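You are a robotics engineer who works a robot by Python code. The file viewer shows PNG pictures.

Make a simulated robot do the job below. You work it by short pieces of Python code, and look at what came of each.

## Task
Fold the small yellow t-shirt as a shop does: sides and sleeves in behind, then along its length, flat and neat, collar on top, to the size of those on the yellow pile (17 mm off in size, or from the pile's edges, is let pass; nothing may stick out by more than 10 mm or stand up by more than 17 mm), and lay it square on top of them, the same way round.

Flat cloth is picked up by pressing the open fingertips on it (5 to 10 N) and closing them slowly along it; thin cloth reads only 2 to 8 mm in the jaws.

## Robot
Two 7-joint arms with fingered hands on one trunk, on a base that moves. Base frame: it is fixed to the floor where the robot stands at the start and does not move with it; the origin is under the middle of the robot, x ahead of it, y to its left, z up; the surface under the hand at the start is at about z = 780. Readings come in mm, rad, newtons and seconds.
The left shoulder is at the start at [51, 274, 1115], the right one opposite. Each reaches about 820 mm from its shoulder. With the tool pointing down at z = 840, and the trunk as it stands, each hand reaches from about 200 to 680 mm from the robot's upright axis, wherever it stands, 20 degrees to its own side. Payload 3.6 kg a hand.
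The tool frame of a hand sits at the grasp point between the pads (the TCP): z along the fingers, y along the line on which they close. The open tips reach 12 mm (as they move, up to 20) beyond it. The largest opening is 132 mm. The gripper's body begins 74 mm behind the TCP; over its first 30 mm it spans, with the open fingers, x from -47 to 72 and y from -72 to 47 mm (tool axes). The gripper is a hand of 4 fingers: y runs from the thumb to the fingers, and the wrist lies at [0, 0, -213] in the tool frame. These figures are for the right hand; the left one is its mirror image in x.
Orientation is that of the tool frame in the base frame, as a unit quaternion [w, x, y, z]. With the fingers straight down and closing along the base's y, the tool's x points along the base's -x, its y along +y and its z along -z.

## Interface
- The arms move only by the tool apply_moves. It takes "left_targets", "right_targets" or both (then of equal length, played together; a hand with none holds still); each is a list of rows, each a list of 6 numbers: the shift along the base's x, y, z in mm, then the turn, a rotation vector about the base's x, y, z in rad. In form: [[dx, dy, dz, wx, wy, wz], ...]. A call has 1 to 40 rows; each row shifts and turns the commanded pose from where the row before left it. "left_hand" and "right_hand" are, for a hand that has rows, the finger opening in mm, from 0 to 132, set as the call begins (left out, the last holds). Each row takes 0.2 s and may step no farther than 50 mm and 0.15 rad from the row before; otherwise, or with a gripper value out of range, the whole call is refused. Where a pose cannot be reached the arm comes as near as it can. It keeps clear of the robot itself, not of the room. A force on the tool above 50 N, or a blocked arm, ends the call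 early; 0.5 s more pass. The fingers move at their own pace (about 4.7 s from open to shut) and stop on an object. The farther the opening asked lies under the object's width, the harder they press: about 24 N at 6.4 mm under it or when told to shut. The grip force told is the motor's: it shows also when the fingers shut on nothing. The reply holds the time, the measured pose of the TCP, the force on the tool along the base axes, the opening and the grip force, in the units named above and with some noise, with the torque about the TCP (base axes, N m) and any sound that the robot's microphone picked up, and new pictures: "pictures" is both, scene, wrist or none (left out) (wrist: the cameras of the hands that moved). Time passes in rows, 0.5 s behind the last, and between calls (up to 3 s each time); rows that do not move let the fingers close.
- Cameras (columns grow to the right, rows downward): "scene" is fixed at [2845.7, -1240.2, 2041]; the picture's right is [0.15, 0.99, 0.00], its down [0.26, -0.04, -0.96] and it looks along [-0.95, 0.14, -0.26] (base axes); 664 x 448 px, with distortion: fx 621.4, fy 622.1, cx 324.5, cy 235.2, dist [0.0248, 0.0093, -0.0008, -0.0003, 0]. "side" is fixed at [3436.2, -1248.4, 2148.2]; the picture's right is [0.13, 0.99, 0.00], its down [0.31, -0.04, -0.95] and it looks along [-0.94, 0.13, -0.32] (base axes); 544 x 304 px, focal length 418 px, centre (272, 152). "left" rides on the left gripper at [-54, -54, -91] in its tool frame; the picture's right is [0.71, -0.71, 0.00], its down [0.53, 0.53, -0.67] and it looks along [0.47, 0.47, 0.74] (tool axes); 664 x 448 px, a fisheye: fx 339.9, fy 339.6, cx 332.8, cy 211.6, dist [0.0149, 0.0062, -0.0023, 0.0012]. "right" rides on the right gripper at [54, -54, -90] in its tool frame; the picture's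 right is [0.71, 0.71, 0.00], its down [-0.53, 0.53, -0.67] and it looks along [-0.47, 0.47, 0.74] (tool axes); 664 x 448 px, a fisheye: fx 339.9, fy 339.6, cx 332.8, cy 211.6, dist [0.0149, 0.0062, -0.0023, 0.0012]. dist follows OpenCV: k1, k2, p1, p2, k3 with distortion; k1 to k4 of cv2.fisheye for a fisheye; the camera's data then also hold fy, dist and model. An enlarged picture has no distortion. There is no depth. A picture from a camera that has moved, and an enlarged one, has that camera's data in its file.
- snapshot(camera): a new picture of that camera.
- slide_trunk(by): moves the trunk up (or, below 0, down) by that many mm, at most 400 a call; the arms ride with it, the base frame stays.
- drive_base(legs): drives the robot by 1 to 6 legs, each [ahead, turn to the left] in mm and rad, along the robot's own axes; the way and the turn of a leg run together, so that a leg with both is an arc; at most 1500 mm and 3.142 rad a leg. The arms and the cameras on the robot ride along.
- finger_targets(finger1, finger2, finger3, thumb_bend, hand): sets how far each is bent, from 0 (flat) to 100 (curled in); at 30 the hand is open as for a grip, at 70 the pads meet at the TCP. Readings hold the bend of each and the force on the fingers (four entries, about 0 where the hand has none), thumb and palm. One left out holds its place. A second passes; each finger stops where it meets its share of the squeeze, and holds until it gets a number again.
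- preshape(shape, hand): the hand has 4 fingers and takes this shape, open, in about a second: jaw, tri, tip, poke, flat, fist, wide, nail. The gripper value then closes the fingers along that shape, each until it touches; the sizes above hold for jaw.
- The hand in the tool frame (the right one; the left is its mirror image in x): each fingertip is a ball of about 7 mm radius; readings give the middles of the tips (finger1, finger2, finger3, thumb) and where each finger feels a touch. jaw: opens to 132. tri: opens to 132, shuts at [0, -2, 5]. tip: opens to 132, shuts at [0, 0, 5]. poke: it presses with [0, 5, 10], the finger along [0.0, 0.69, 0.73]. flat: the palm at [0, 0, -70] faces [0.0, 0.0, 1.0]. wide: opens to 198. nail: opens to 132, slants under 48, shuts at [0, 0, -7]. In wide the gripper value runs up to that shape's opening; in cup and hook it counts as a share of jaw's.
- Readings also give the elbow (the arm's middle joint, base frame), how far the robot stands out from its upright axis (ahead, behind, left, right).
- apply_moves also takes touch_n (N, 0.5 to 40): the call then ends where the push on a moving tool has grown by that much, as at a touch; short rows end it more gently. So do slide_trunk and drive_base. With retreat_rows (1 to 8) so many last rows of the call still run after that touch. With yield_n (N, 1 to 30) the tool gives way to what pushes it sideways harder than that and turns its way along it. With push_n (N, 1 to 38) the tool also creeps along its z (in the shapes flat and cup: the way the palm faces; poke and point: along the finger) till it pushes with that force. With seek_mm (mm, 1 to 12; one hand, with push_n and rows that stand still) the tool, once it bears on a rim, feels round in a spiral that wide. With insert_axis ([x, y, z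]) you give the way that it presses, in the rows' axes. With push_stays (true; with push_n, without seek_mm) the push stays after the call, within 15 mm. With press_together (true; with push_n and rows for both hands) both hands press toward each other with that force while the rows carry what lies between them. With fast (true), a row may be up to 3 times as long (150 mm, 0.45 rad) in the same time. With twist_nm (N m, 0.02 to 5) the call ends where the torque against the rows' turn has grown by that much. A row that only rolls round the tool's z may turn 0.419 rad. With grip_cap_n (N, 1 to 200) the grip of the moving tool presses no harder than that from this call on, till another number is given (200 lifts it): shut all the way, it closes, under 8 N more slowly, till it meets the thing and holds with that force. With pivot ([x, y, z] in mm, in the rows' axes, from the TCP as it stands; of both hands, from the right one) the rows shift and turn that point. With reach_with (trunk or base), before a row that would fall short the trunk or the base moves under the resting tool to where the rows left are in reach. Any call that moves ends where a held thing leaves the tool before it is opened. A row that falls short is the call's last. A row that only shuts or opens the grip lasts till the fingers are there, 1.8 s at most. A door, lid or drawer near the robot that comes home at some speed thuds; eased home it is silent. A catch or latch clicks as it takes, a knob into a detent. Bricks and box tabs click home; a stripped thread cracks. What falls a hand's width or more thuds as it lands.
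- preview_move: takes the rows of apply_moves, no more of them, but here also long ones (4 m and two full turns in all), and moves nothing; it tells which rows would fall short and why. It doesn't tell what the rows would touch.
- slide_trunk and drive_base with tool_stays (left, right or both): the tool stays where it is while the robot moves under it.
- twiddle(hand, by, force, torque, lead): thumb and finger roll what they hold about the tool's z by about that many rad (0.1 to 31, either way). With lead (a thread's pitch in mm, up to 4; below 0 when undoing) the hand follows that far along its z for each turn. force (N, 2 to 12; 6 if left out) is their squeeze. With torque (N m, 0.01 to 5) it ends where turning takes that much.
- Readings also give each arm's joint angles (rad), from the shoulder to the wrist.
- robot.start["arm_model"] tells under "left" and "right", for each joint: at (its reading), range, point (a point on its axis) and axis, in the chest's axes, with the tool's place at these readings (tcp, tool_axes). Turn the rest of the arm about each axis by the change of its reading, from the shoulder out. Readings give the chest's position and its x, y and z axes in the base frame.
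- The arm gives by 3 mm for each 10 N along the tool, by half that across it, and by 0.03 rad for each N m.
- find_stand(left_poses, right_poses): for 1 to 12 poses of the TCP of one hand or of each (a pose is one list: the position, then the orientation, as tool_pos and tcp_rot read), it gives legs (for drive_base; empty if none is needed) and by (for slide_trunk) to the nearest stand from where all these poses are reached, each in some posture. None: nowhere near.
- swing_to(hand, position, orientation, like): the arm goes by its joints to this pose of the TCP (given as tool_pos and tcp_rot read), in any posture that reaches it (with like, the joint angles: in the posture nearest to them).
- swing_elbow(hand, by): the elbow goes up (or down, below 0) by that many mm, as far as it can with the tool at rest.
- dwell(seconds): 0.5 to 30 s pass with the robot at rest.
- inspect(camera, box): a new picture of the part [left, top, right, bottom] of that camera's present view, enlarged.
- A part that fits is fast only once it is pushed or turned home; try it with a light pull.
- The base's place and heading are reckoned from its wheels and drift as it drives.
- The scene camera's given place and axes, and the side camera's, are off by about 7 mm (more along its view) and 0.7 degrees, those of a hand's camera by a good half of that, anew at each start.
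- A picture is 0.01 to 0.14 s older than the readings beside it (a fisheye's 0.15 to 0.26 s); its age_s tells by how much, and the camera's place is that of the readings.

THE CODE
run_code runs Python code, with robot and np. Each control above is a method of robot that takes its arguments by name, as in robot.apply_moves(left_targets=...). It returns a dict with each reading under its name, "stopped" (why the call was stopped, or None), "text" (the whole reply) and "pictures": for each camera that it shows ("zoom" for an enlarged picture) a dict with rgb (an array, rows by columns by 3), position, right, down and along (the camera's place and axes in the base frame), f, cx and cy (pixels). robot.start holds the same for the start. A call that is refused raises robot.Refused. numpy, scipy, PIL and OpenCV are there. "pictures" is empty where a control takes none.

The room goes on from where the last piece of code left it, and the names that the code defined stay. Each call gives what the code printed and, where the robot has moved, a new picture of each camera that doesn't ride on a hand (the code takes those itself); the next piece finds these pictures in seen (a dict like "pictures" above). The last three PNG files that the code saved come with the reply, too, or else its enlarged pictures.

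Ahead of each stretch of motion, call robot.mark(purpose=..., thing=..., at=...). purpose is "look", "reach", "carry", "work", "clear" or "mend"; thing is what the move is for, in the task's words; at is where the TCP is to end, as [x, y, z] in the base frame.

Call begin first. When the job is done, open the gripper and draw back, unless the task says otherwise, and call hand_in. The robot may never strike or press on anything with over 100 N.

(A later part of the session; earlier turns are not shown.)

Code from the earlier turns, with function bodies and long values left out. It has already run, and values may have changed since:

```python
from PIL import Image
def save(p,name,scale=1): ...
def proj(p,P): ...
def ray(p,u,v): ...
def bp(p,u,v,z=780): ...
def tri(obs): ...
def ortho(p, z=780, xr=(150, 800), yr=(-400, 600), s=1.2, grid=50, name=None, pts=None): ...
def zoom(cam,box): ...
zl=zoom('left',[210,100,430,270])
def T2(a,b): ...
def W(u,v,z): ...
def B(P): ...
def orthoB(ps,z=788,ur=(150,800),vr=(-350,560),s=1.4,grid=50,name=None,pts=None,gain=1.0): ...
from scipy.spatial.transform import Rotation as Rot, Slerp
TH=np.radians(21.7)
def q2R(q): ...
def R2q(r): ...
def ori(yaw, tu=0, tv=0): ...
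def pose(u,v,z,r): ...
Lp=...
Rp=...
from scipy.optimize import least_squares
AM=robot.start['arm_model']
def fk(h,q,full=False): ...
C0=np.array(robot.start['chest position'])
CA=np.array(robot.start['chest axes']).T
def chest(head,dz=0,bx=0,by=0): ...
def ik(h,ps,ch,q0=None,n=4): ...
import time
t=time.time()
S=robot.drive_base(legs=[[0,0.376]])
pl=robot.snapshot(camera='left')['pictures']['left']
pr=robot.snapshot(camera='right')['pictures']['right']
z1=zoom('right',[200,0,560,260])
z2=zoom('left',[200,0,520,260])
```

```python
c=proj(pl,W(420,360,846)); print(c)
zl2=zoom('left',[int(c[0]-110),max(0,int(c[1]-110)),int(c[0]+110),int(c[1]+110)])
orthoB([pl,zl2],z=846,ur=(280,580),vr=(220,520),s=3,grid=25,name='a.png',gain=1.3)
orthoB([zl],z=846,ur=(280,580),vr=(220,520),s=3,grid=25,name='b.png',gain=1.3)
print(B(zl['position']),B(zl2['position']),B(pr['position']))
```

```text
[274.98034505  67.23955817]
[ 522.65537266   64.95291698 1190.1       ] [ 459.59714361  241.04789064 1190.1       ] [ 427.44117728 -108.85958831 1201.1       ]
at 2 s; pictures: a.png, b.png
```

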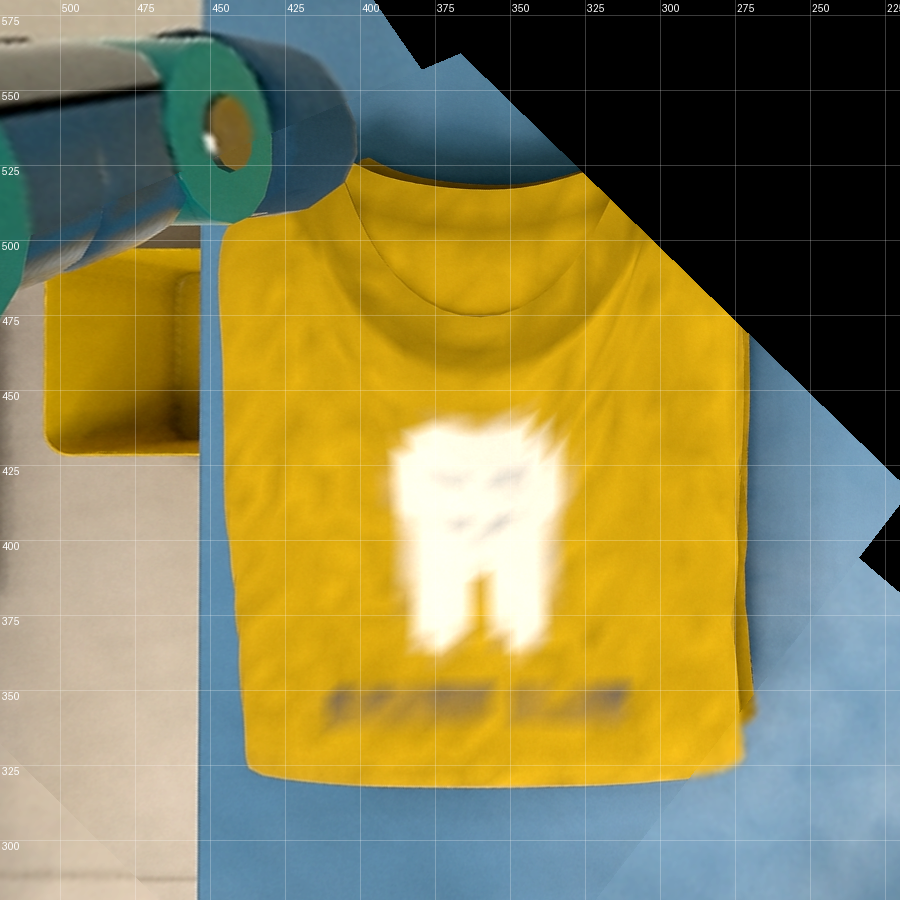

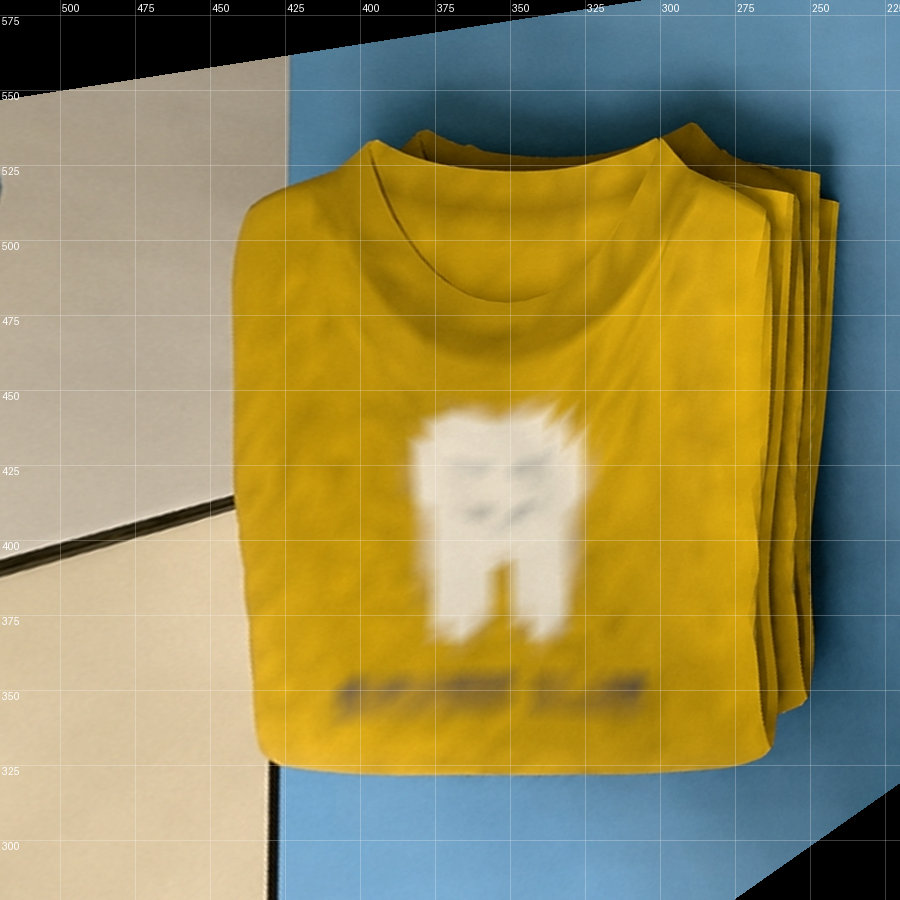

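```python
from scipy.interpolate import PchipInterpolator, CubicSpline
def cur(h): return B(S[h+'_tool_pos']), q2R(S[h+'_tcp_rot'])
def path(h,wps,n,ease=True,start=None):
    # wps: list of (u,v,z,rot or None); smooth curve from the present pose, n rows
    p0,r0=start if start is not None else cur(h)
    P=[np.array(p0,float)]; Rr=[r0]
    for w in wps:
        P.append(np.array(w[:3],float)); Rr.append(w[3] if len(w)>3 and w[3] is not None else Rr[-1])
    P=np.array(P)
    d=[max(np.linalg.norm(P[i+1]-P[i]),150*(Rr[i+1]*Rr[i].inv()).magnitude(),1e-3) for i in range(len(P)-1)]
    return P,Rr,np.array(d)
def rows2(Lw=None,Rw=None,n=20,ease=0.6,starts=None):
    starts=starts or {}
    D={h:path(h,w,n,start=starts.get(h)) for h,w in (('left',Lw),('right',Rw)) if w is not None}
    same=len({len(v[2]) for v in D.values()})==1
    dd=np.max([v[2] for v in D.values()],0) if same else None
    x=np.linspace(0,1,n+1); s=(1-ease)*x+ease*(0.5-0.5*np.cos(np.pi*x))
    out={}
    for h,(P,Rr,d) in D.items():
        t=np.r_[0,np.cumsum(dd if same else d)]; t/=t[-1]
        pp=PchipInterpolator(t,P,axis=0)(s); rr=Slerp(t,Rot.concatenate(Rr))(np.clip(s,0,1))
        rows=[]
        for i in range(n):
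            dp=W(*(pp[i+1]-pp[i])); dw=(rr[i+1]*rr[i].inv()).as_rotvec()
            rows.append([float(a) for a in np.r_[dp,dw]])
        out[h+'_targets']=rows
    return out
def brief(r=None):
    r=r or S
    print('t',r.get('time'),'stopped:',r['stopped'])
    for h in ('left','right'):
        if h+'_tool_pos' not in r: continue
        Rm=q2R(r[h+'_tcp_rot']); y=B(Rm.apply([0,1,0])); z=B(Rm.apply([0,0,1]))
        print(' ',h,B(r[h+'_tool_pos']).round(1),'yaw',round(np.degrees(np.arctan2(y[1],y[0])),1),'z',z.round(2),'F',B(r[h+'_ft_force']).round(1),'w',r[h+'_width'],'grip',r[h+'_finger_force'],'ff',r[h+'_finger forces'])
        print('     tips',r[h+'_fingertips'],'q',np.round(r[h+'_joint angles'],2))
def go(Lw=None,Rw=None,n=20,ease=0.6,check=True,starts=None,quiet=False,**kw):
    global S
    a=rows2(Lw,Rw,n,ease,starts)
    if check:
        pv=robot.preview_move(**a)
        if 'short' in pv['text'] and not pv['text'].lower().startswith(('all','every')): print('PREVIEW:',pv['text'][:900])
    S=robot.apply_moves(**a,**kw)
    if not quiet: brief()
    return S
def pv(Lw=None,Rw=None,n=20,ease=0.6):
    a=rows2(Lw,Rw,n,ease); 
    print({k:(np.linalg.norm(np.array(v)[:,:3],axis=1).max().round(1),np.linalg.norm(np.array(v)[:,3:],axis=1).max().round(3)) for k,v in a.items()})
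    print(robot.preview_move(**a)['text'])
pv([(572,168,880,ori(180))],[(574,-222,880,ori(180))],n=16)
```

```text
{'left_targets': (np.float64(25.4), np.float64(0.13)), 'right_targets': (np.float64(25.1), np.float64(0.13))}
every row is in reach
left fingertips at the last pose, as now bent (base frame): [[441.0, 435.0, 877.0], [400.0, 340.0, 877.0], [495.0, 299.0, 877.0], [536.0, 394.0, 877.0]]
right fingertips at the last pose, as now bent (base frame): [[641.0, -61.0, 876.0], [547.0, -21.0, 876.0], [588.0, 72.0, 877.0], [682.0, 32.0, 876.0]]
at 2 s; pictures: scene, side
```

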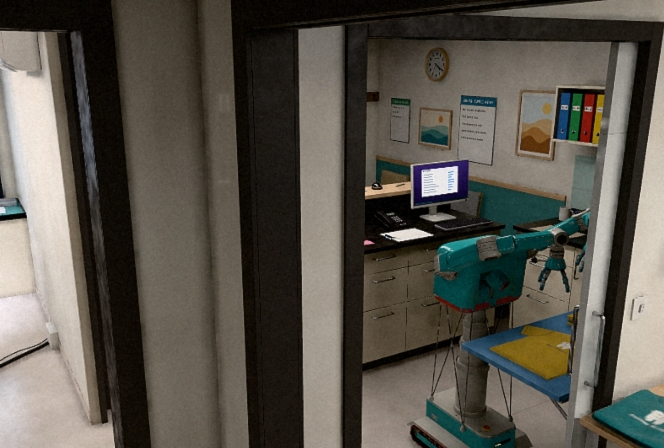

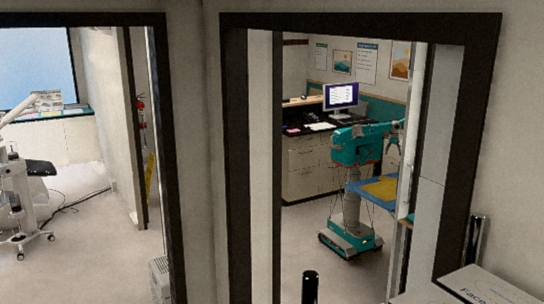

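```python
def go(Lw=None,Rw=None,n=20,ease=0.6,check=True,starts=None,quiet=False,**kw):
    global S
    a=rows2(Lw,Rw,n,ease,starts)
    if check:
        t=robot.preview_move(**a)['text']
        if not t.startswith('every row'): 
            print('PREVIEW:',t[:1200])
            if check is True: raise RuntimeError('not in reach')
    S=robot.apply_moves(**a,**kw)
    if not quiet: brief()
    return S
robot.mark(purpose='reach',thing='small yellow t-shirt (shoulder and hem on the far fold line)',at=[float(a) for a in W(572,168,790)])
robot.preshape(shape='tip',hand='left'); S=robot.preshape(shape='tip',hand='right'); brief()
go([(572,168,880,ori(180))],[(574,-222,880,ori(180))],n=17,left_hand=40,right_hand=40)
def snap():
    global pl,pr
    pl=robot.snapshot(camera='left')['pictures']['left']; pr=robot.snapshot(camera='right')['pictures']['right']
def two(a,b,name,scale=1):
    A=Image.fromarray(np.asarray(a['rgb']).astype(np.uint8)) if isinstance(a,dict) else a
    C=Image.fromarray(np.asarray(b['rgb']).astype(np.uint8)) if isinstance(b,dict) else b
    I=Image.new('RGB',(A.width+C.width,max(A.height,C.height))); I.paste(A,(0,0)); I.paste(C,(A.width,0))
    if scale!=1: I=I.resize((int(I.width*scale),int(I.height*scale)),Image.LANCZOS)
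    I.save(name)
snap(); two(pl,pr,'a.png',1.3)
orthoB([pl],z=785,ur=(380,760),vr=(-50,330),s=2.4,grid=25,name='b.png'); orthoB([pr],z=785,ur=(380,760),vr=(-330,50),s=2.4,grid=25,name='c.png')
```

```text
t 4.0 stopped: None
  left [ 404.6  294.1 1100.7] yaw 90.9 z [-0.01  0.   -1.  ] F [-0.  -0.1 -0.1] w 131.7 grip 0.0 ff [0.1, 0.0, 0.0, 0.1, 0.0, 0.1]
     tips [[-94.4, -0.1, -9.3], [0.4, 72.3, 4.5], [97.7, 0.2, -10.0], [0.1, -72.0, 5.0]] q [ 2.09  1.41 -1.56  1.83 -1.03  1.71 -0.71]
  right [ 479.8  -54.4 1111.1] yaw 90.7 z [-0.01  0.01 -1.  ] F [0.1 0.3 0.1] w 132.0 grip 0.1 ff [0.0, 0.0, 0.0, 0.1, 0.1, 0.0]
     tips [[92.4, 0.1, -5.2], [0.6, 71.6, 5.1], [-91.4, 0.0, -4.9], [0.5, -72.8, 4.5]] q [ 2.11  0.57 -1.44  1.18  2.09 -1.71 -0.5 ]
t 8.6 stopped: None
  left [570.6 167.3 881.3] yaw -179.9 z [ 0.  0. -1.] F [-0.  -0.3  0. ] w 39.7 grip 0.1 ff [0.0, 0.1, 0.0, 0.0, 0.0, 0.1]
     tips [[-95.7, -1.1, -9.9], [0.4, 25.8, 4.3], [96.1, 0.0, -9.5], [0.1, -28.1, 5.4]] q [ 1.79  0.7  -1.81  1.21 -1.15  1.25  0.74]
  right [ 573.5 -222.3  881.8] yaw -179.9 z [-0.  0. -1.] F [0.5 0.1 0.3] w 39.0 grip 0.1 ff [0.0, 0.0, 0.1, 0.0, 0.0, 0.0]
     tips [[93.6, -0.5, -6.5], [1.0, 27.3, 4.7], [-93.0, 1.0, -6.3], [-0.4, -26.2, 6.4]] q [ 1.58  0.78 -1.46  1.24  1.72 -1.44 -2.37]
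at 9 s; pictures: scene, side, a.png, b.png, c.png
```

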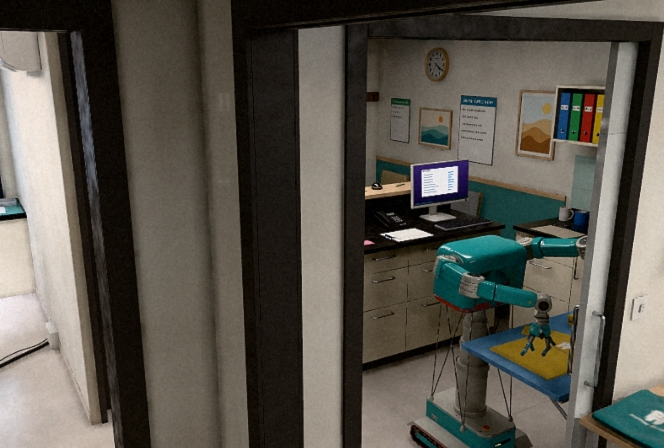

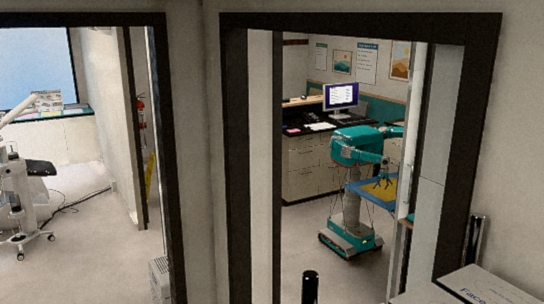

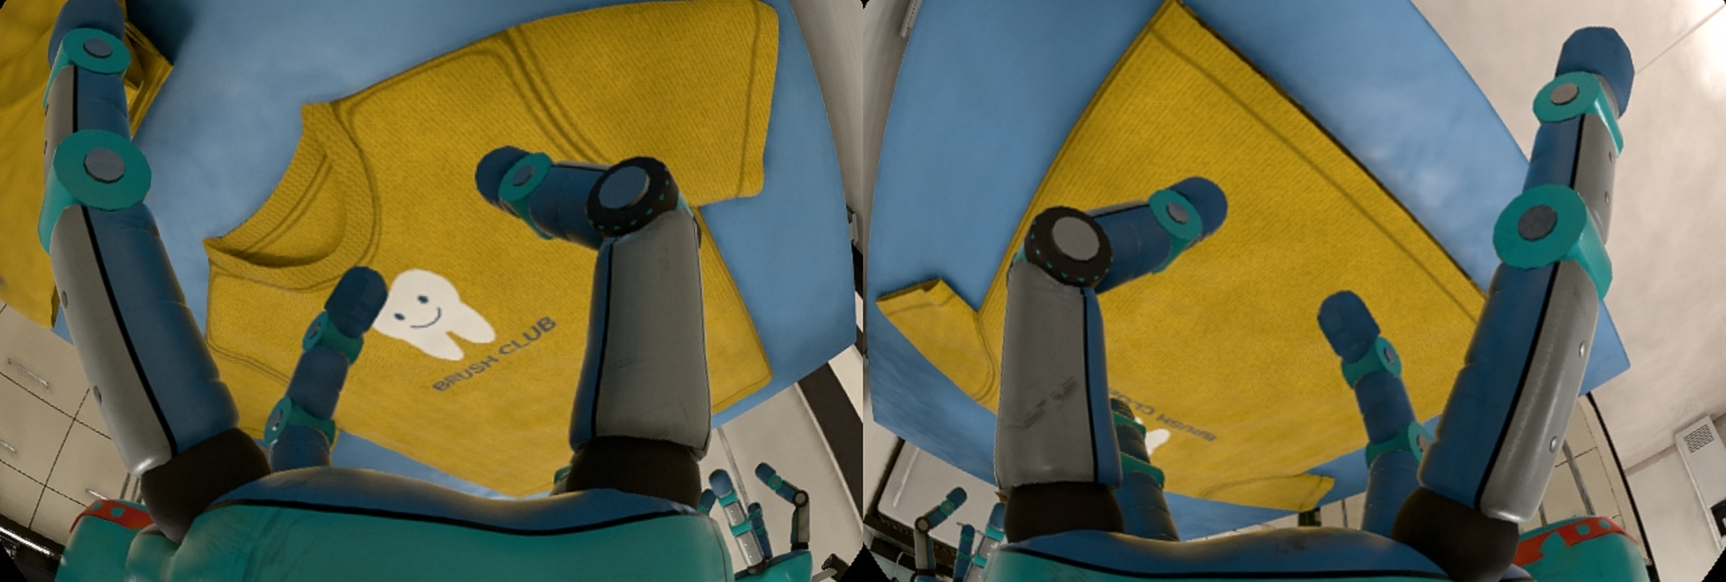

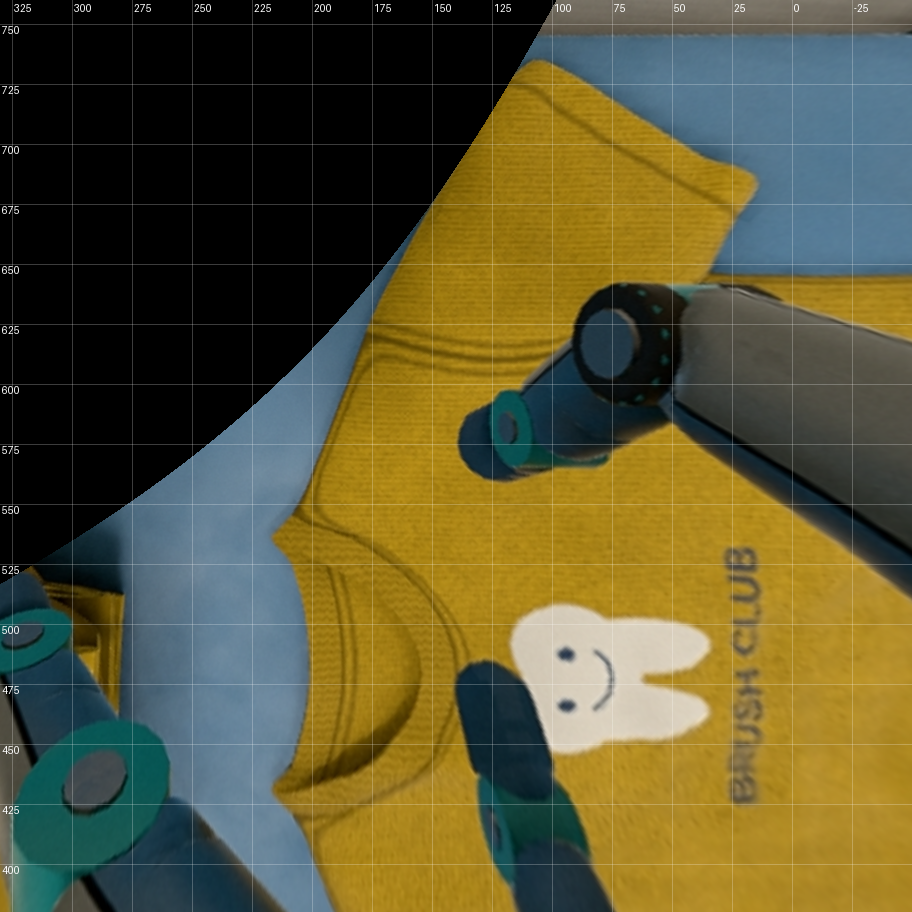

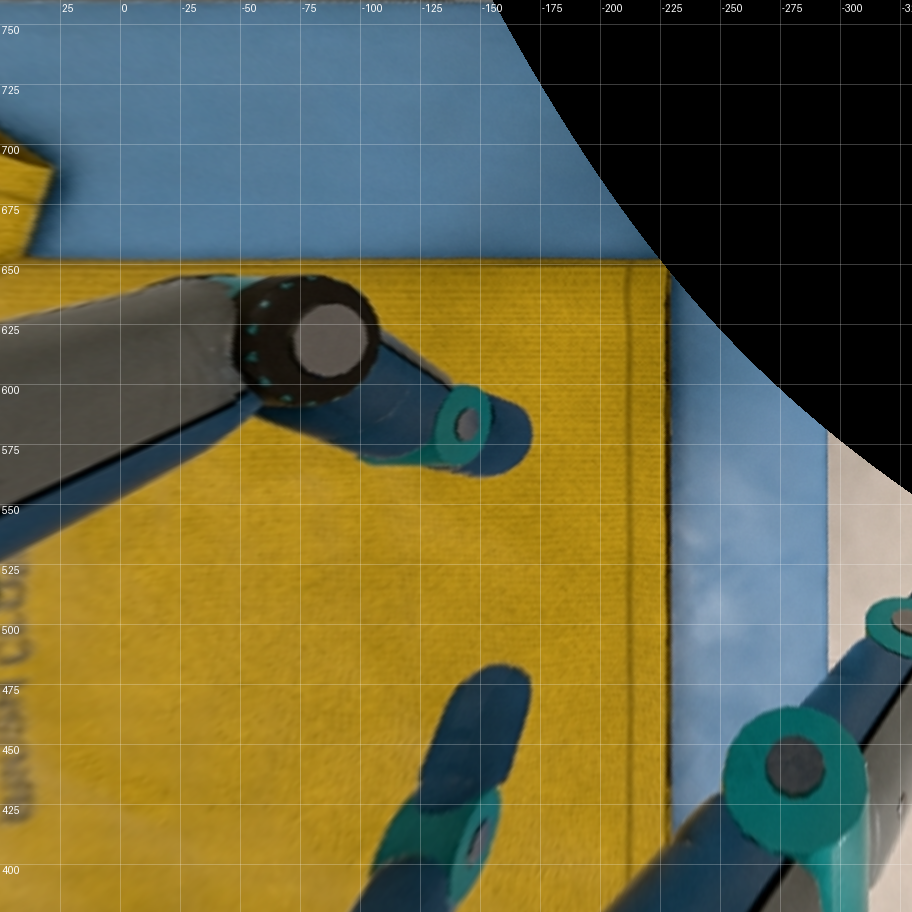

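```python
go([(571,172,812,ori(180))],[(576,-217,812,ori(180))],n=6,quiet=True)
Z0=[[0,0,0,0,0,0]]
S=robot.apply_moves(left_targets=Z0*8,right_targets=Z0*8,push_n=7); brief(); print(S['text'][-400:])
snap(); two(pl,pr,'a.png',1.3)
```

```text
t 12.4 stopped: None
  left [571.3 172.1 790. ] yaw 179.9 z [-0. -0. -1.] F [-0.6 -0.3  2.1] w 40.0 grip 0.0 ff [0.0, 0.0, 0.1, 0.1, 0.1, 0.0]
     tips [[-95.7, -1.1, -9.9], [0.4, 25.8, 4.3], [96.1, 0.0, -9.5], [0.1, -28.1, 5.4]] q [ 1.64  0.61 -1.87  1.13 -1.2   1.11  0.72]
  right [ 575.7 -216.9  798.7] yaw 179.8 z [ 0.01  0.   -1.  ] F [-0.3 -0.4  7.4] w 40.3 grip 0.0 ff [0.1, 0.1, 0.0, 0.1, 0.0, 0.0]
     tips [[91.3, -0.3, -6.1], [1.0, 27.3, 4.7], [-90.3, -0.3, -4.4], [0.0, -27.1, 5.1]] q [ 1.45  0.69 -1.48  1.17  1.63 -1.31 -2.37]
.0, 1083.1]
left joints allow a turn about the tool's z of: [3.665, -2.618]
right joints allow a turn about the tool's z of: [5.411, -0.524]
trunk travel left (down, up): [-364.0, 312.0]
robot x, y, heading: [8.4, -16.1, 0.387]
stands out: [650.0, 260.0, 420.0, 450.0]
chest position: [17.7, -11.9, 1088.1]
chest axes: [[0.9245, 0.3773, -0.0546], [-0.3779, 0.9258, -0.0001], [0.0505, 0.0207, 0.9985]]
at 12 s; pictures: scene, side, a.png
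```

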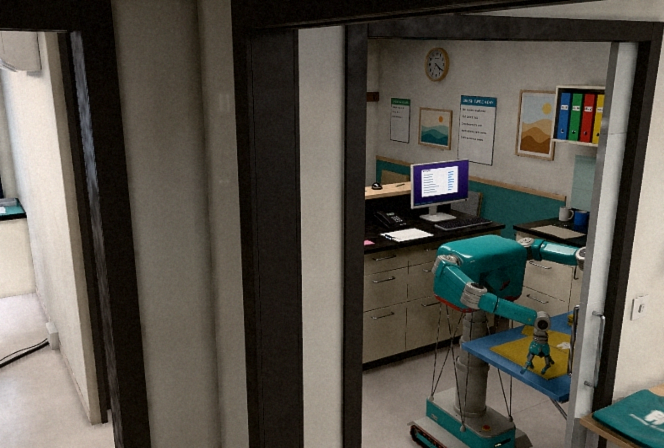

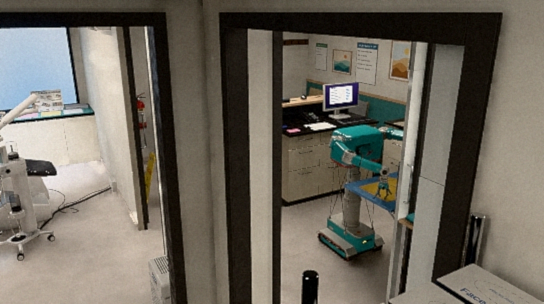

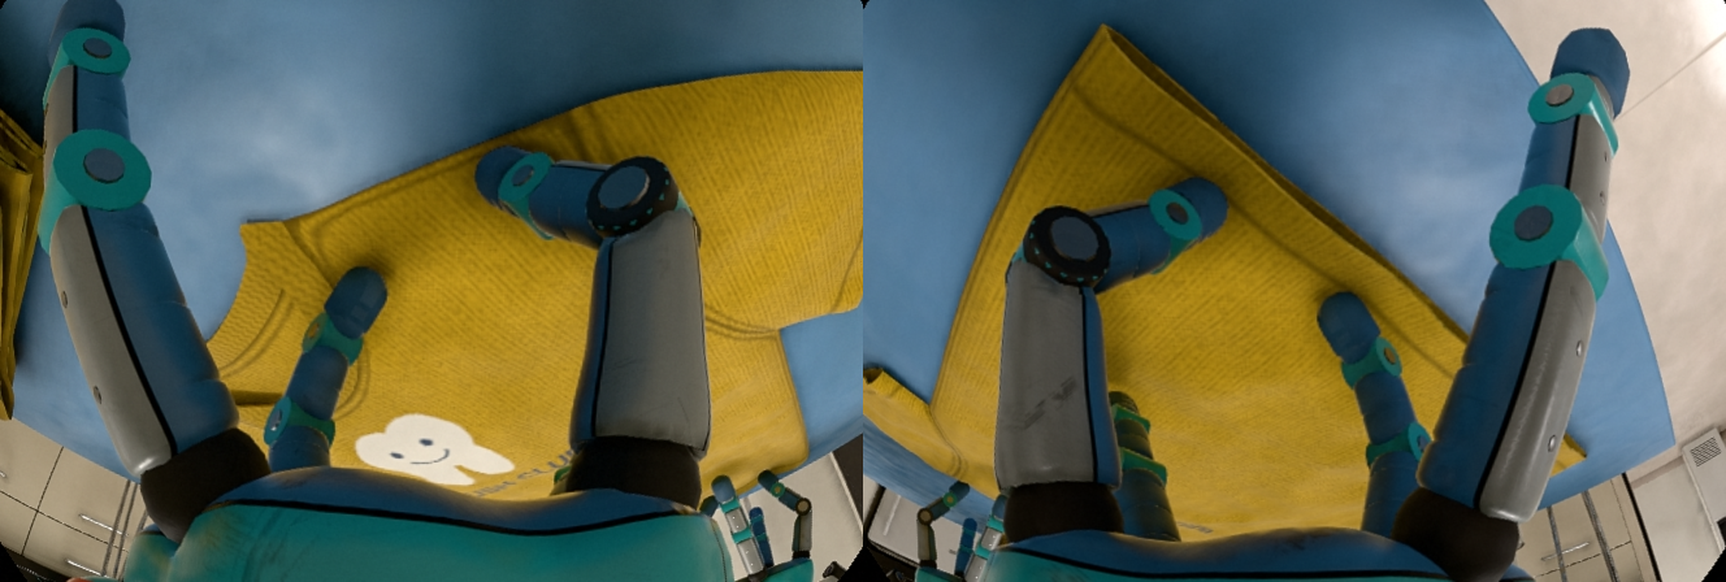

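```python
robot.mark(purpose='work',thing='small yellow t-shirt: pinch up the far fold line',at=[float(a) for a in W(571,172,789)])
S=robot.apply_moves(left_targets=Z0*3,right_targets=Z0*3,push_n=7); brief()
S=robot.apply_moves(left_targets=Z0*14,right_targets=Z0*14,push_n=7,left_hand=0,right_hand=0,grip_cap_n=7); brief()
snap(); two(pl,pr,'a.png',1.3)
save(zoom('scene',[485,315,585,385]),'b.png',1.5)
```

```text
t 13.5 stopped: None
  left [571.5 171.9 789.1] yaw 179.9 z [-0. -0. -1.] F [-1.1 -0.1  6.2] w 41.4 grip 0.0 ff [0.0, 0.0, 0.1, 0.0, 0.1, 0.1]
     tips [[-95.7, -1.1, -9.9], [0.2, 27.4, 4.8], [96.1, 0.0, -9.5], [0.1, -28.1, 5.4]] q [ 1.64  0.61 -1.87  1.12 -1.19  1.11  0.71]
  right [ 574.9 -217.   796.4] yaw 179.8 z [ 0.01 -0.   -1.  ] F [0.3 0.3 4.2] w 33.8 grip 1.8 ff [0.0, 0.1, 0.0, 0.0, 0.0, 0.1]
     tips [[87.4, 0.1, -1.9], [-0.1, 16.4, 2.1], [-88.0, 0.2, -2.8], [-0.3, -19.6, 3.2]] q [ 1.45  0.69 -1.48  1.17  1.62 -1.31 -2.37]
t 18.6 stopped: None
  left [571.5 171.5 789.6] yaw -179.9 z [ 0. -0. -1.] F [-0.5 -0.4  6.4] w 0.8 grip 7.1 ff [0.1, 0.0, 0.0, 0.0, 0.0, 0.0]
     tips [[-74.9, 0.7, 3.8], [-0.3, 8.0, 5.7], [77.5, 0.1, 3.5], [-0.7, -6.2, 5.5]] q [ 1.64  0.62 -1.86  1.13 -1.2   1.1   0.72]
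  right [ 575.3 -216.7  795.7] yaw 179.8 z [ 0.01  0.   -1.  ] F [ 0.5 -0.1  7.3] w 13.9 grip 6.0 ff [0.0, 0.0, 0.0, 0.0, 0.1, 0.1]
     tips [[76.5, 0.5, 3.9], [-0.2, 7.7, 1.7], [-84.0, -0.5, -0.2], [0.0, -8.3, 2.5]] q [ 1.44  0.69 -1.48  1.17  1.62 -1.31 -2.37]
at 19 s; pictures: scene, side, a.png, b.png
```

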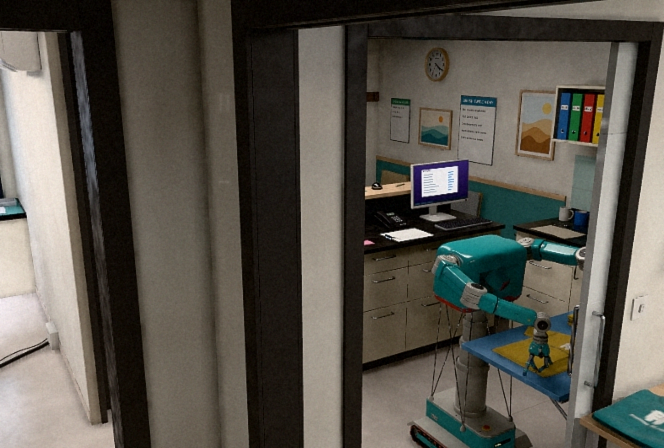

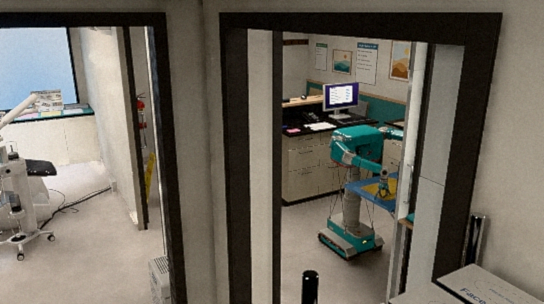

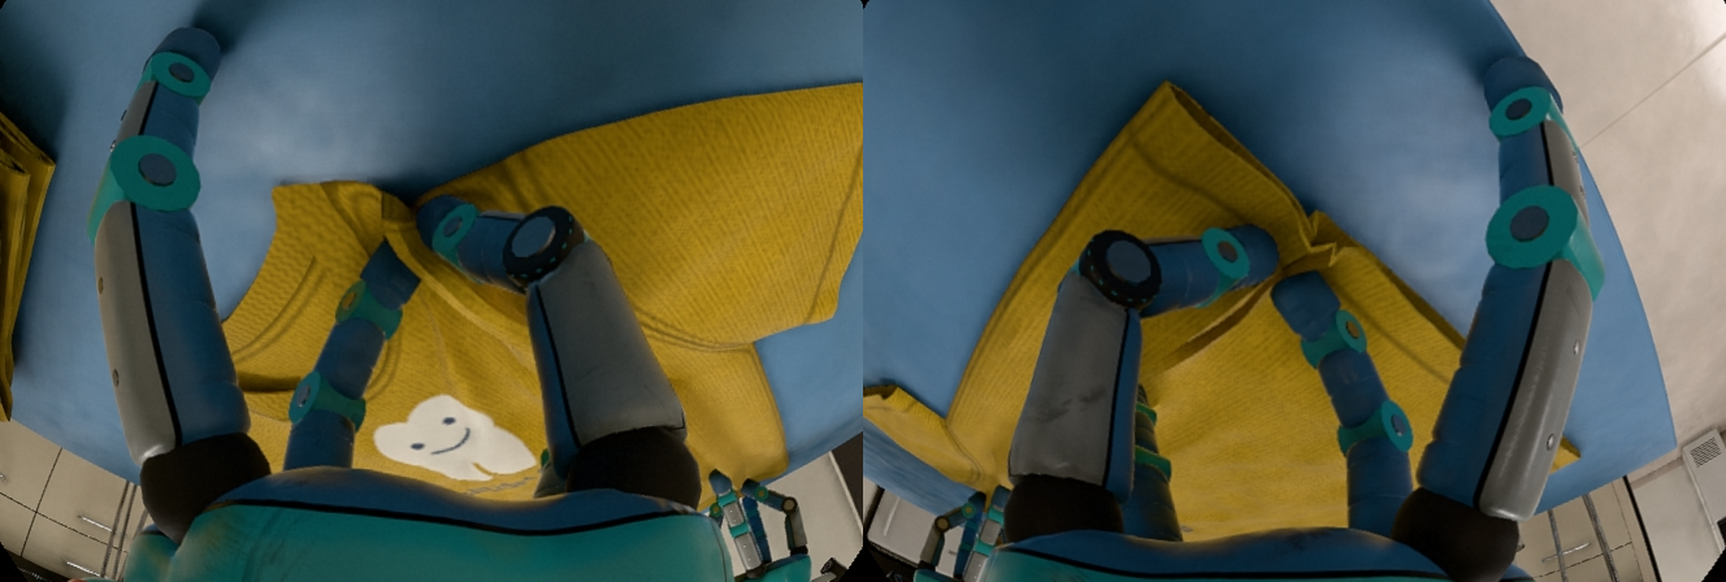

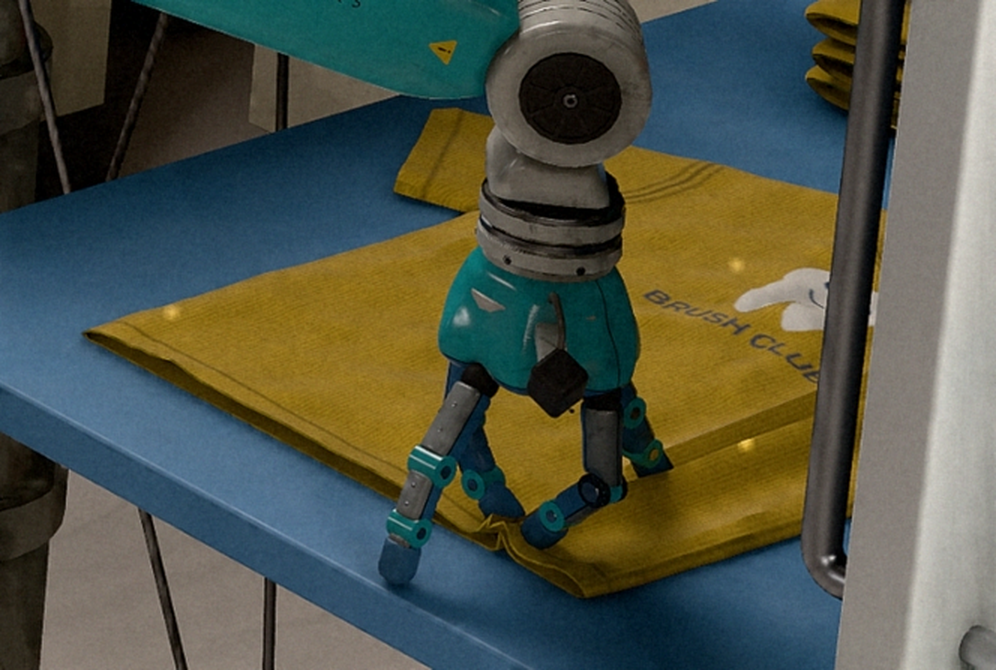

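```python
S=robot.apply_moves(left_targets=Z0*2,right_targets=Z0*2,left_hand=0,right_hand=0,grip_cap_n=200); brief()
robot.mark(purpose='work',thing='small yellow t-shirt: lift it by the far fold line',at=[float(a) for a in W(630,150,1160)])
go([(575,172,875,ori(180,3))],[(579,-218,883,ori(180,3))],n=7)
snap(); two(pl,pr,'a.png',1.3)
save(zoom('scene',[485,305,585,385]),'b.png',1.5)
```

```text
t 19.6 stopped: None
  left [571.6 171.6 789.3] yaw -179.9 z [ 0. -0. -1.] F [-0.4 -0.6  5.5] w 0.6 grip 23.8 ff [0.1, 0.0, 0.0, 0.1, 0.0, 0.0]
     tips [[-76.4, -0.1, 3.8], [-0.3, 8.0, 5.7], [77.4, -0.3, 3.5], [0.6, -4.8, 5.2]] q [ 1.64  0.62 -1.86  1.13 -1.2   1.1   0.72]
  right [ 575.4 -216.6  795.3] yaw 179.8 z [ 0.  0. -1.] F [0.2 0.7 6.6] w 13.8 grip 23.7 ff [0.0, 0.0, 0.0, 0.0, 0.0, 0.0]
     tips [[76.8, -0.1, 4.4], [0.2, 5.5, 2.5], [-84.0, -0.5, -0.2], [0.0, -7.8, 2.1]] q [ 1.44  0.69 -1.48  1.16  1.62 -1.31 -2.37]
t 21.5 stopped: None
  left [575.2 172.7 871. ] yaw -179.9 z [ 0.05  0.   -1.  ] F [-0.  -0.6 -0.3] w 0.5 grip 24.2 ff [0.0, 0.0, 0.0, 0.1, 0.1, 0.0]
     tips [[-75.4, 0.7, 4.4], [-0.3, 8.0, 5.7], [75.8, 0.5, 3.9], [0.6, -4.8, 5.2]] q [ 1.78  0.72 -1.84  1.25 -1.19  1.18  0.77]
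  right [ 578.8 -218.7  879.3] yaw -180.0 z [ 0.04 -0.01 -1.  ] F [0.1 0.7 0.1] w 13.6 grip 23.7 ff [0.0, 0.1, 0.0, 0.1, 0.1, 0.0]
     tips [[76.4, 0.3, 3.6], [0.2, 5.5, 2.5], [-76.6, 0.2, 4.2], [0.0, -7.8, 2.1]] q [ 1.55  0.78 -1.41  1.26  1.65 -1.43 -2.33]
at 22 s; pictures: scene, side, a.png, b.png
```

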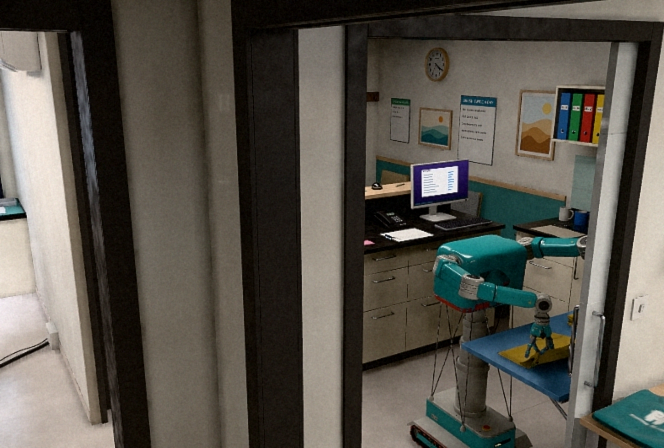

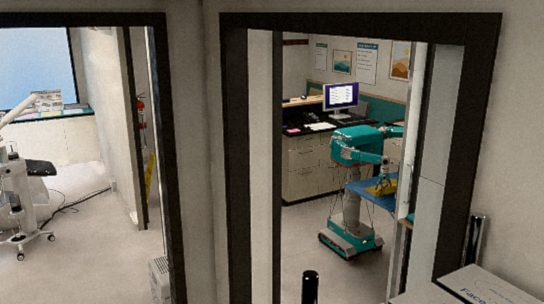

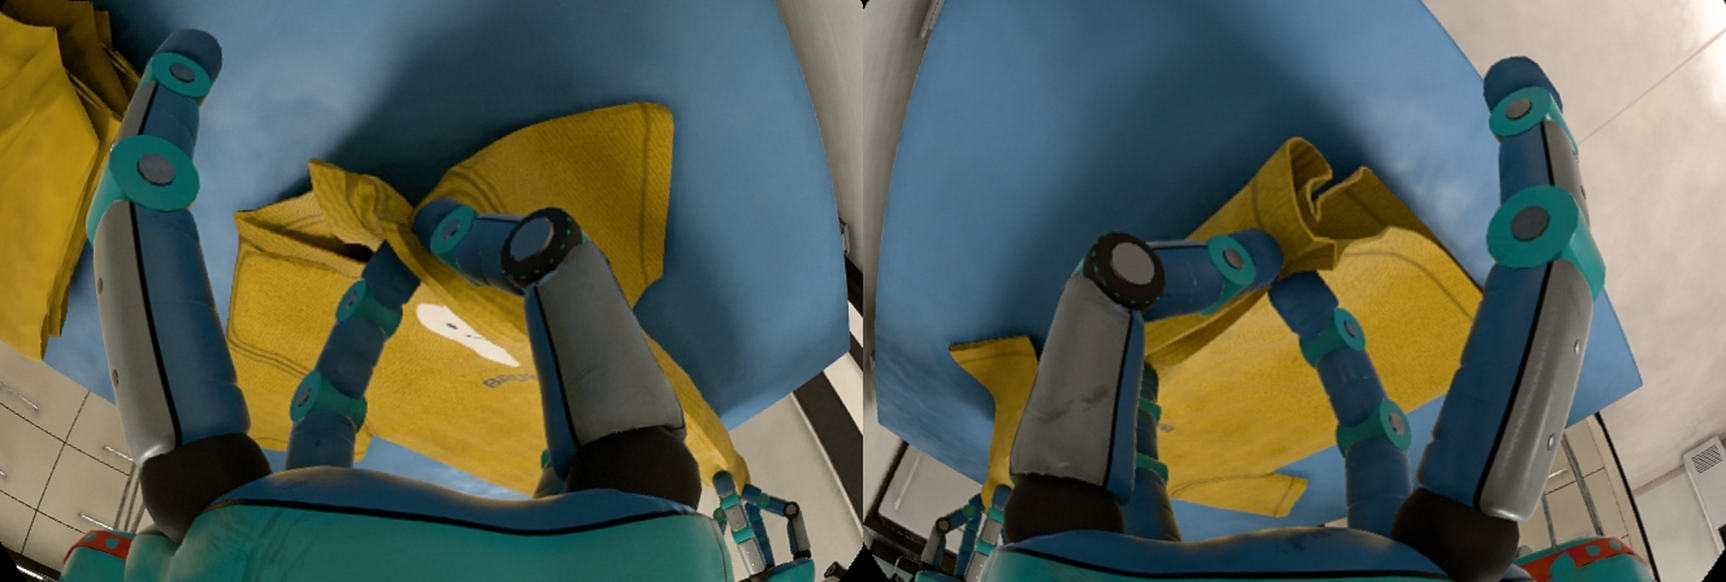

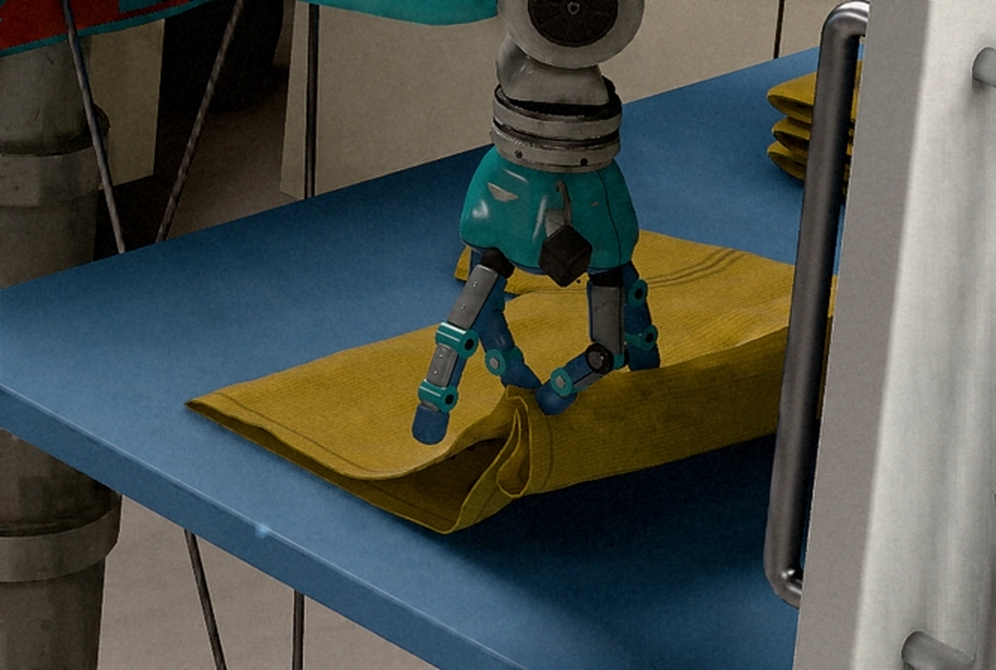

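```python
S=robot.slide_trunk(by=90); brief()
go([(605,168,1080,ori(180,14)),(645,165,1160,ori(180,28))],[(609,-224,1088,ori(180,14)),(649,-227,1168,ori(180,28))],n=14)
snap(); two(pl,pr,'a.png',1.3)
save(zoom('scene',[490,240,600,385]),'b.png',1.8)
```

```text
t 23.6 stopped: None
  left [575.1 172.8 959.9] yaw -179.9 z [ 0.05  0.   -1.  ] F [ 0.2 -0.5 -0.4] w 0.5 grip 24.5 ff [0.1, 0.0, 0.0, 0.0, 0.0, 0.0]
     tips [[-75.4, 0.7, 4.4], [-0.3, 8.0, 5.7], [75.8, 0.5, 3.9], [0.6, -4.8, 5.2]] q [ 1.61  0.7  -1.6   1.2  -1.37  1.32  0.78]
  right [ 579.6 -218.8  968.2] yaw 179.9 z [ 0.06 -0.   -1.  ] F [0.3 1.  0.1] w 13.6 grip 23.8 ff [0.0, 0.2, 0.0, 0.0, 0.0, 0.1]
     tips [[76.4, 0.3, 3.6], [0.2, 5.5, 2.5], [-76.6, 0.2, 4.2], [0.0, -7.8, 2.1]] q [ 1.3   0.66 -0.98  1.22  1.31 -1.67 -2.38]
t 27.6 stopped: None
  left [ 645.2  164.3 1162.1] yaw 179.7 z [ 0.47 -0.   -0.88] F [-0.2 -0.7 -0.1] w 0.6 grip 23.6 ff [0.1, 0.0, 0.0, 0.0, 0.0, 0.1]
     tips [[-75.4, 0.7, 4.4], [-0.3, 8.0, 5.7], [75.8, 0.5, 3.9], [0.6, -4.8, 5.2]] q [ 1.89  0.78 -1.51  1.18 -1.52  1.29  0.8 ]
  right [ 649.1 -226.8 1169.4] yaw -179.8 z [ 0.46  0.   -0.89] F [-0.5  2.7  0.8] w 13.3 grip 24.3 ff [0.1, 0.0, 0.0, 0.1, 0.0, 0.0]
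     tips [[76.4, 0.3, 3.6], [0.2, 5.5, 2.5], [-76.6, 0.2, 4.2], [0.0, -7.8, 2.1]] q [ 1.58  0.74 -0.88  1.18  1.19 -1.63 -2.45]
at 28 s; pictures: scene, side, a.png, b.png
```

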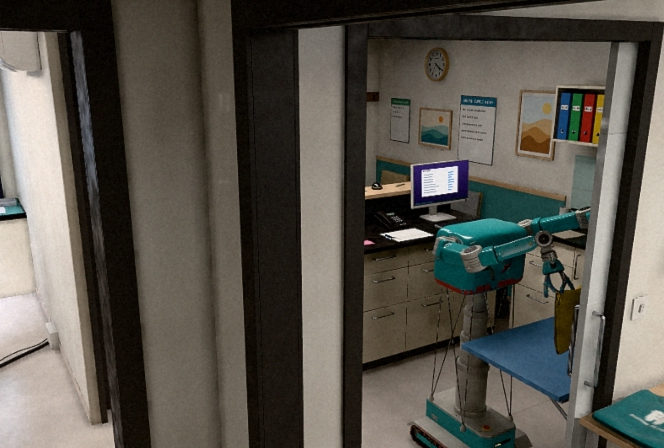

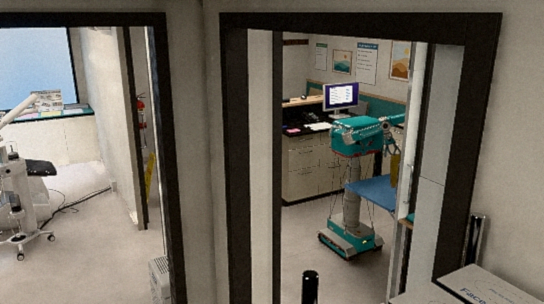

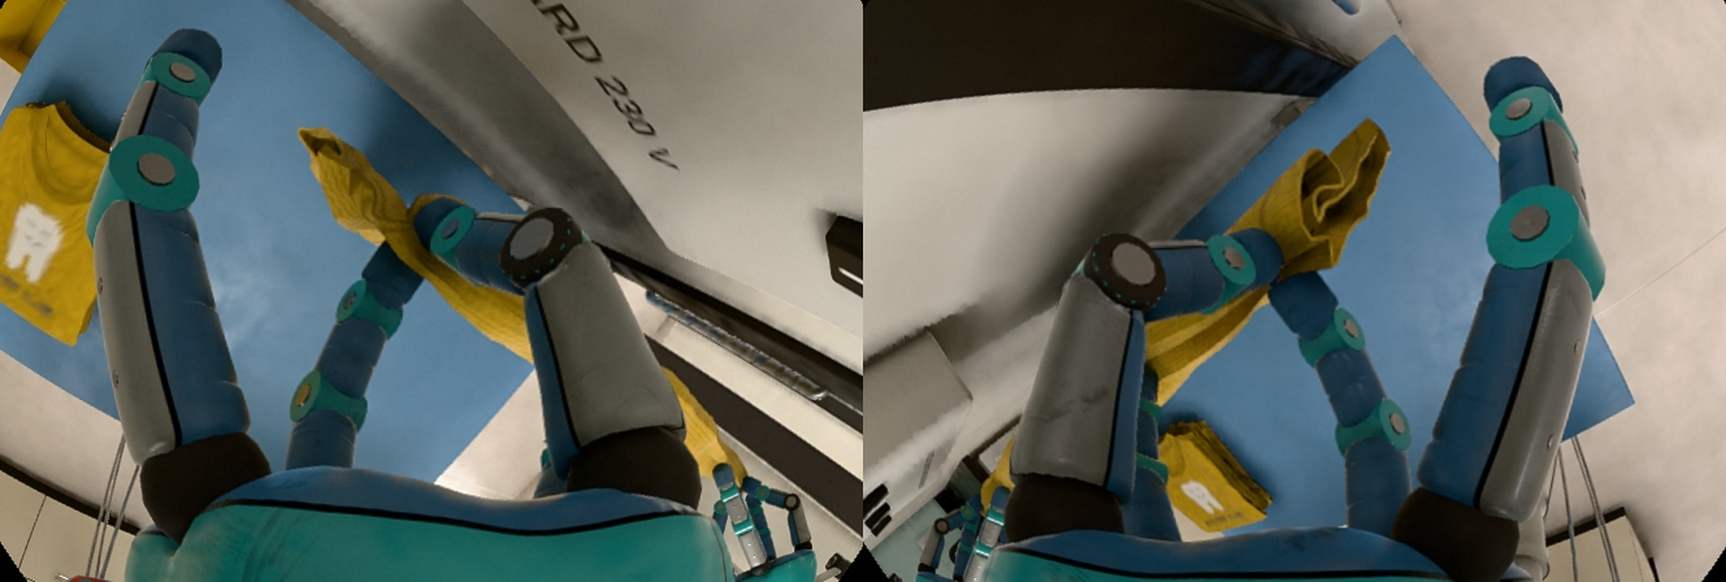

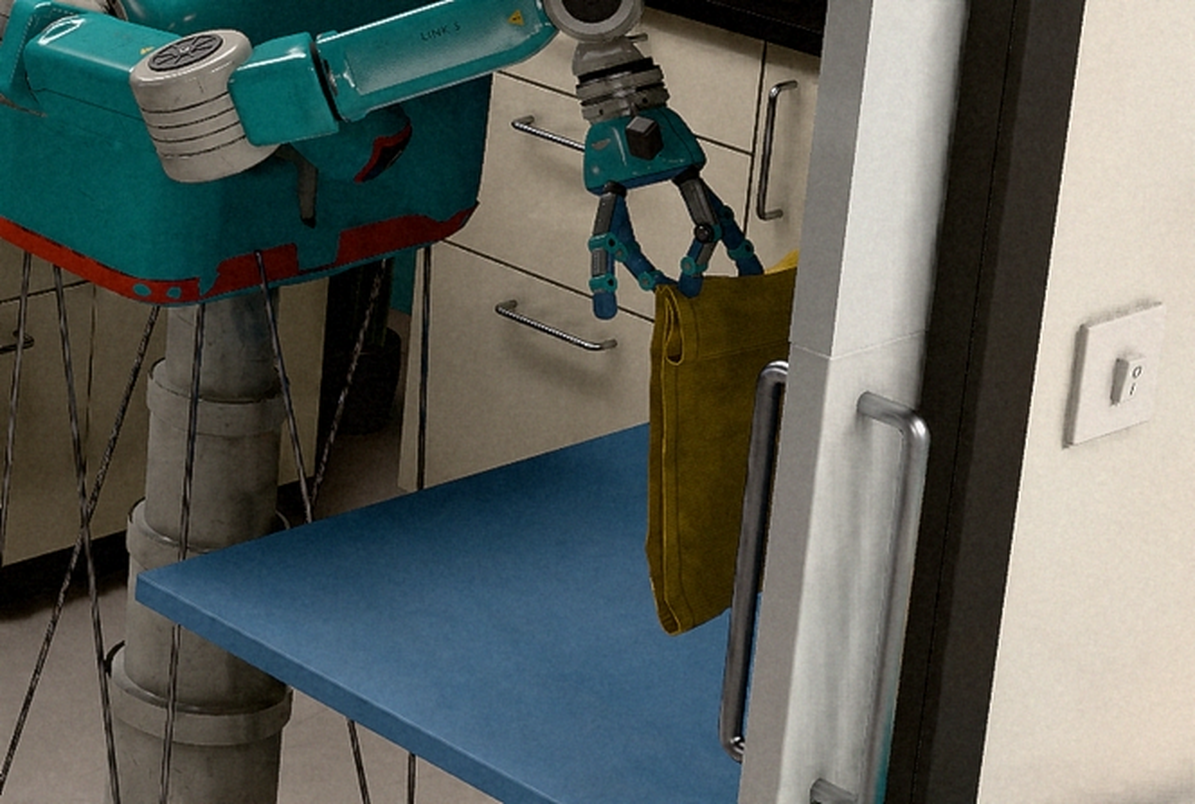

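```python
robot.mark(purpose='work',thing='small yellow t-shirt: lay it on its face, first side folded in',at=[float(a) for a in W(278,165,797)])
wp=[(641,1138,28),(606,1104,27),(470,978,24),(345,856,20),(300,812,18),(277,797,18)]
Lw=[(u,165,z,ori(180,t)) for u,z,t in wp]; Rw=[(u+4,-226,z+8,ori(180,t)) for u,z,t in wp]
go(Lw,Rw,n=26,ease=0.5)
snap(); two(pl,pr,'a.png',1.3)
save(zoom('scene',[465,300,585,385]),'b.png',1.8)
```

```text
t 34.2 stopped: None
  left [277.  166.  795.7] yaw -179.9 z [ 0.31  0.01 -0.95] F [ 0.1 -0.5  0.3] w 0.6 grip 23.9 ff [0.0, 0.0, 0.0, 0.1, 0.1, 0.0]
     tips [[-75.4, 0.7, 4.4], [-0.3, 8.0, 5.7], [75.8, 0.5, 3.9], [0.6, -4.8, 5.2]] q [ 1.25  0.78 -1.94  2.4  -2.58  1.36  2.13]
  right [ 280.4 -225.9  804.7] yaw 179.7 z [ 0.31  0.   -0.95] F [-0.4  1.9  0.5] w 13.3 grip 23.8 ff [0.0, 0.0, 0.0, 0.0, 0.1, 0.1]
     tips [[76.4, 0.3, 3.6], [0.2, 5.5, 2.5], [-76.6, 0.2, 4.2], [0.0, -7.8, 2.1]] q [ 0.64  0.94 -1.32  2.46  0.48 -1.59 -1.53]
at 34 s; pictures: scene, side, a.png, b.png
```

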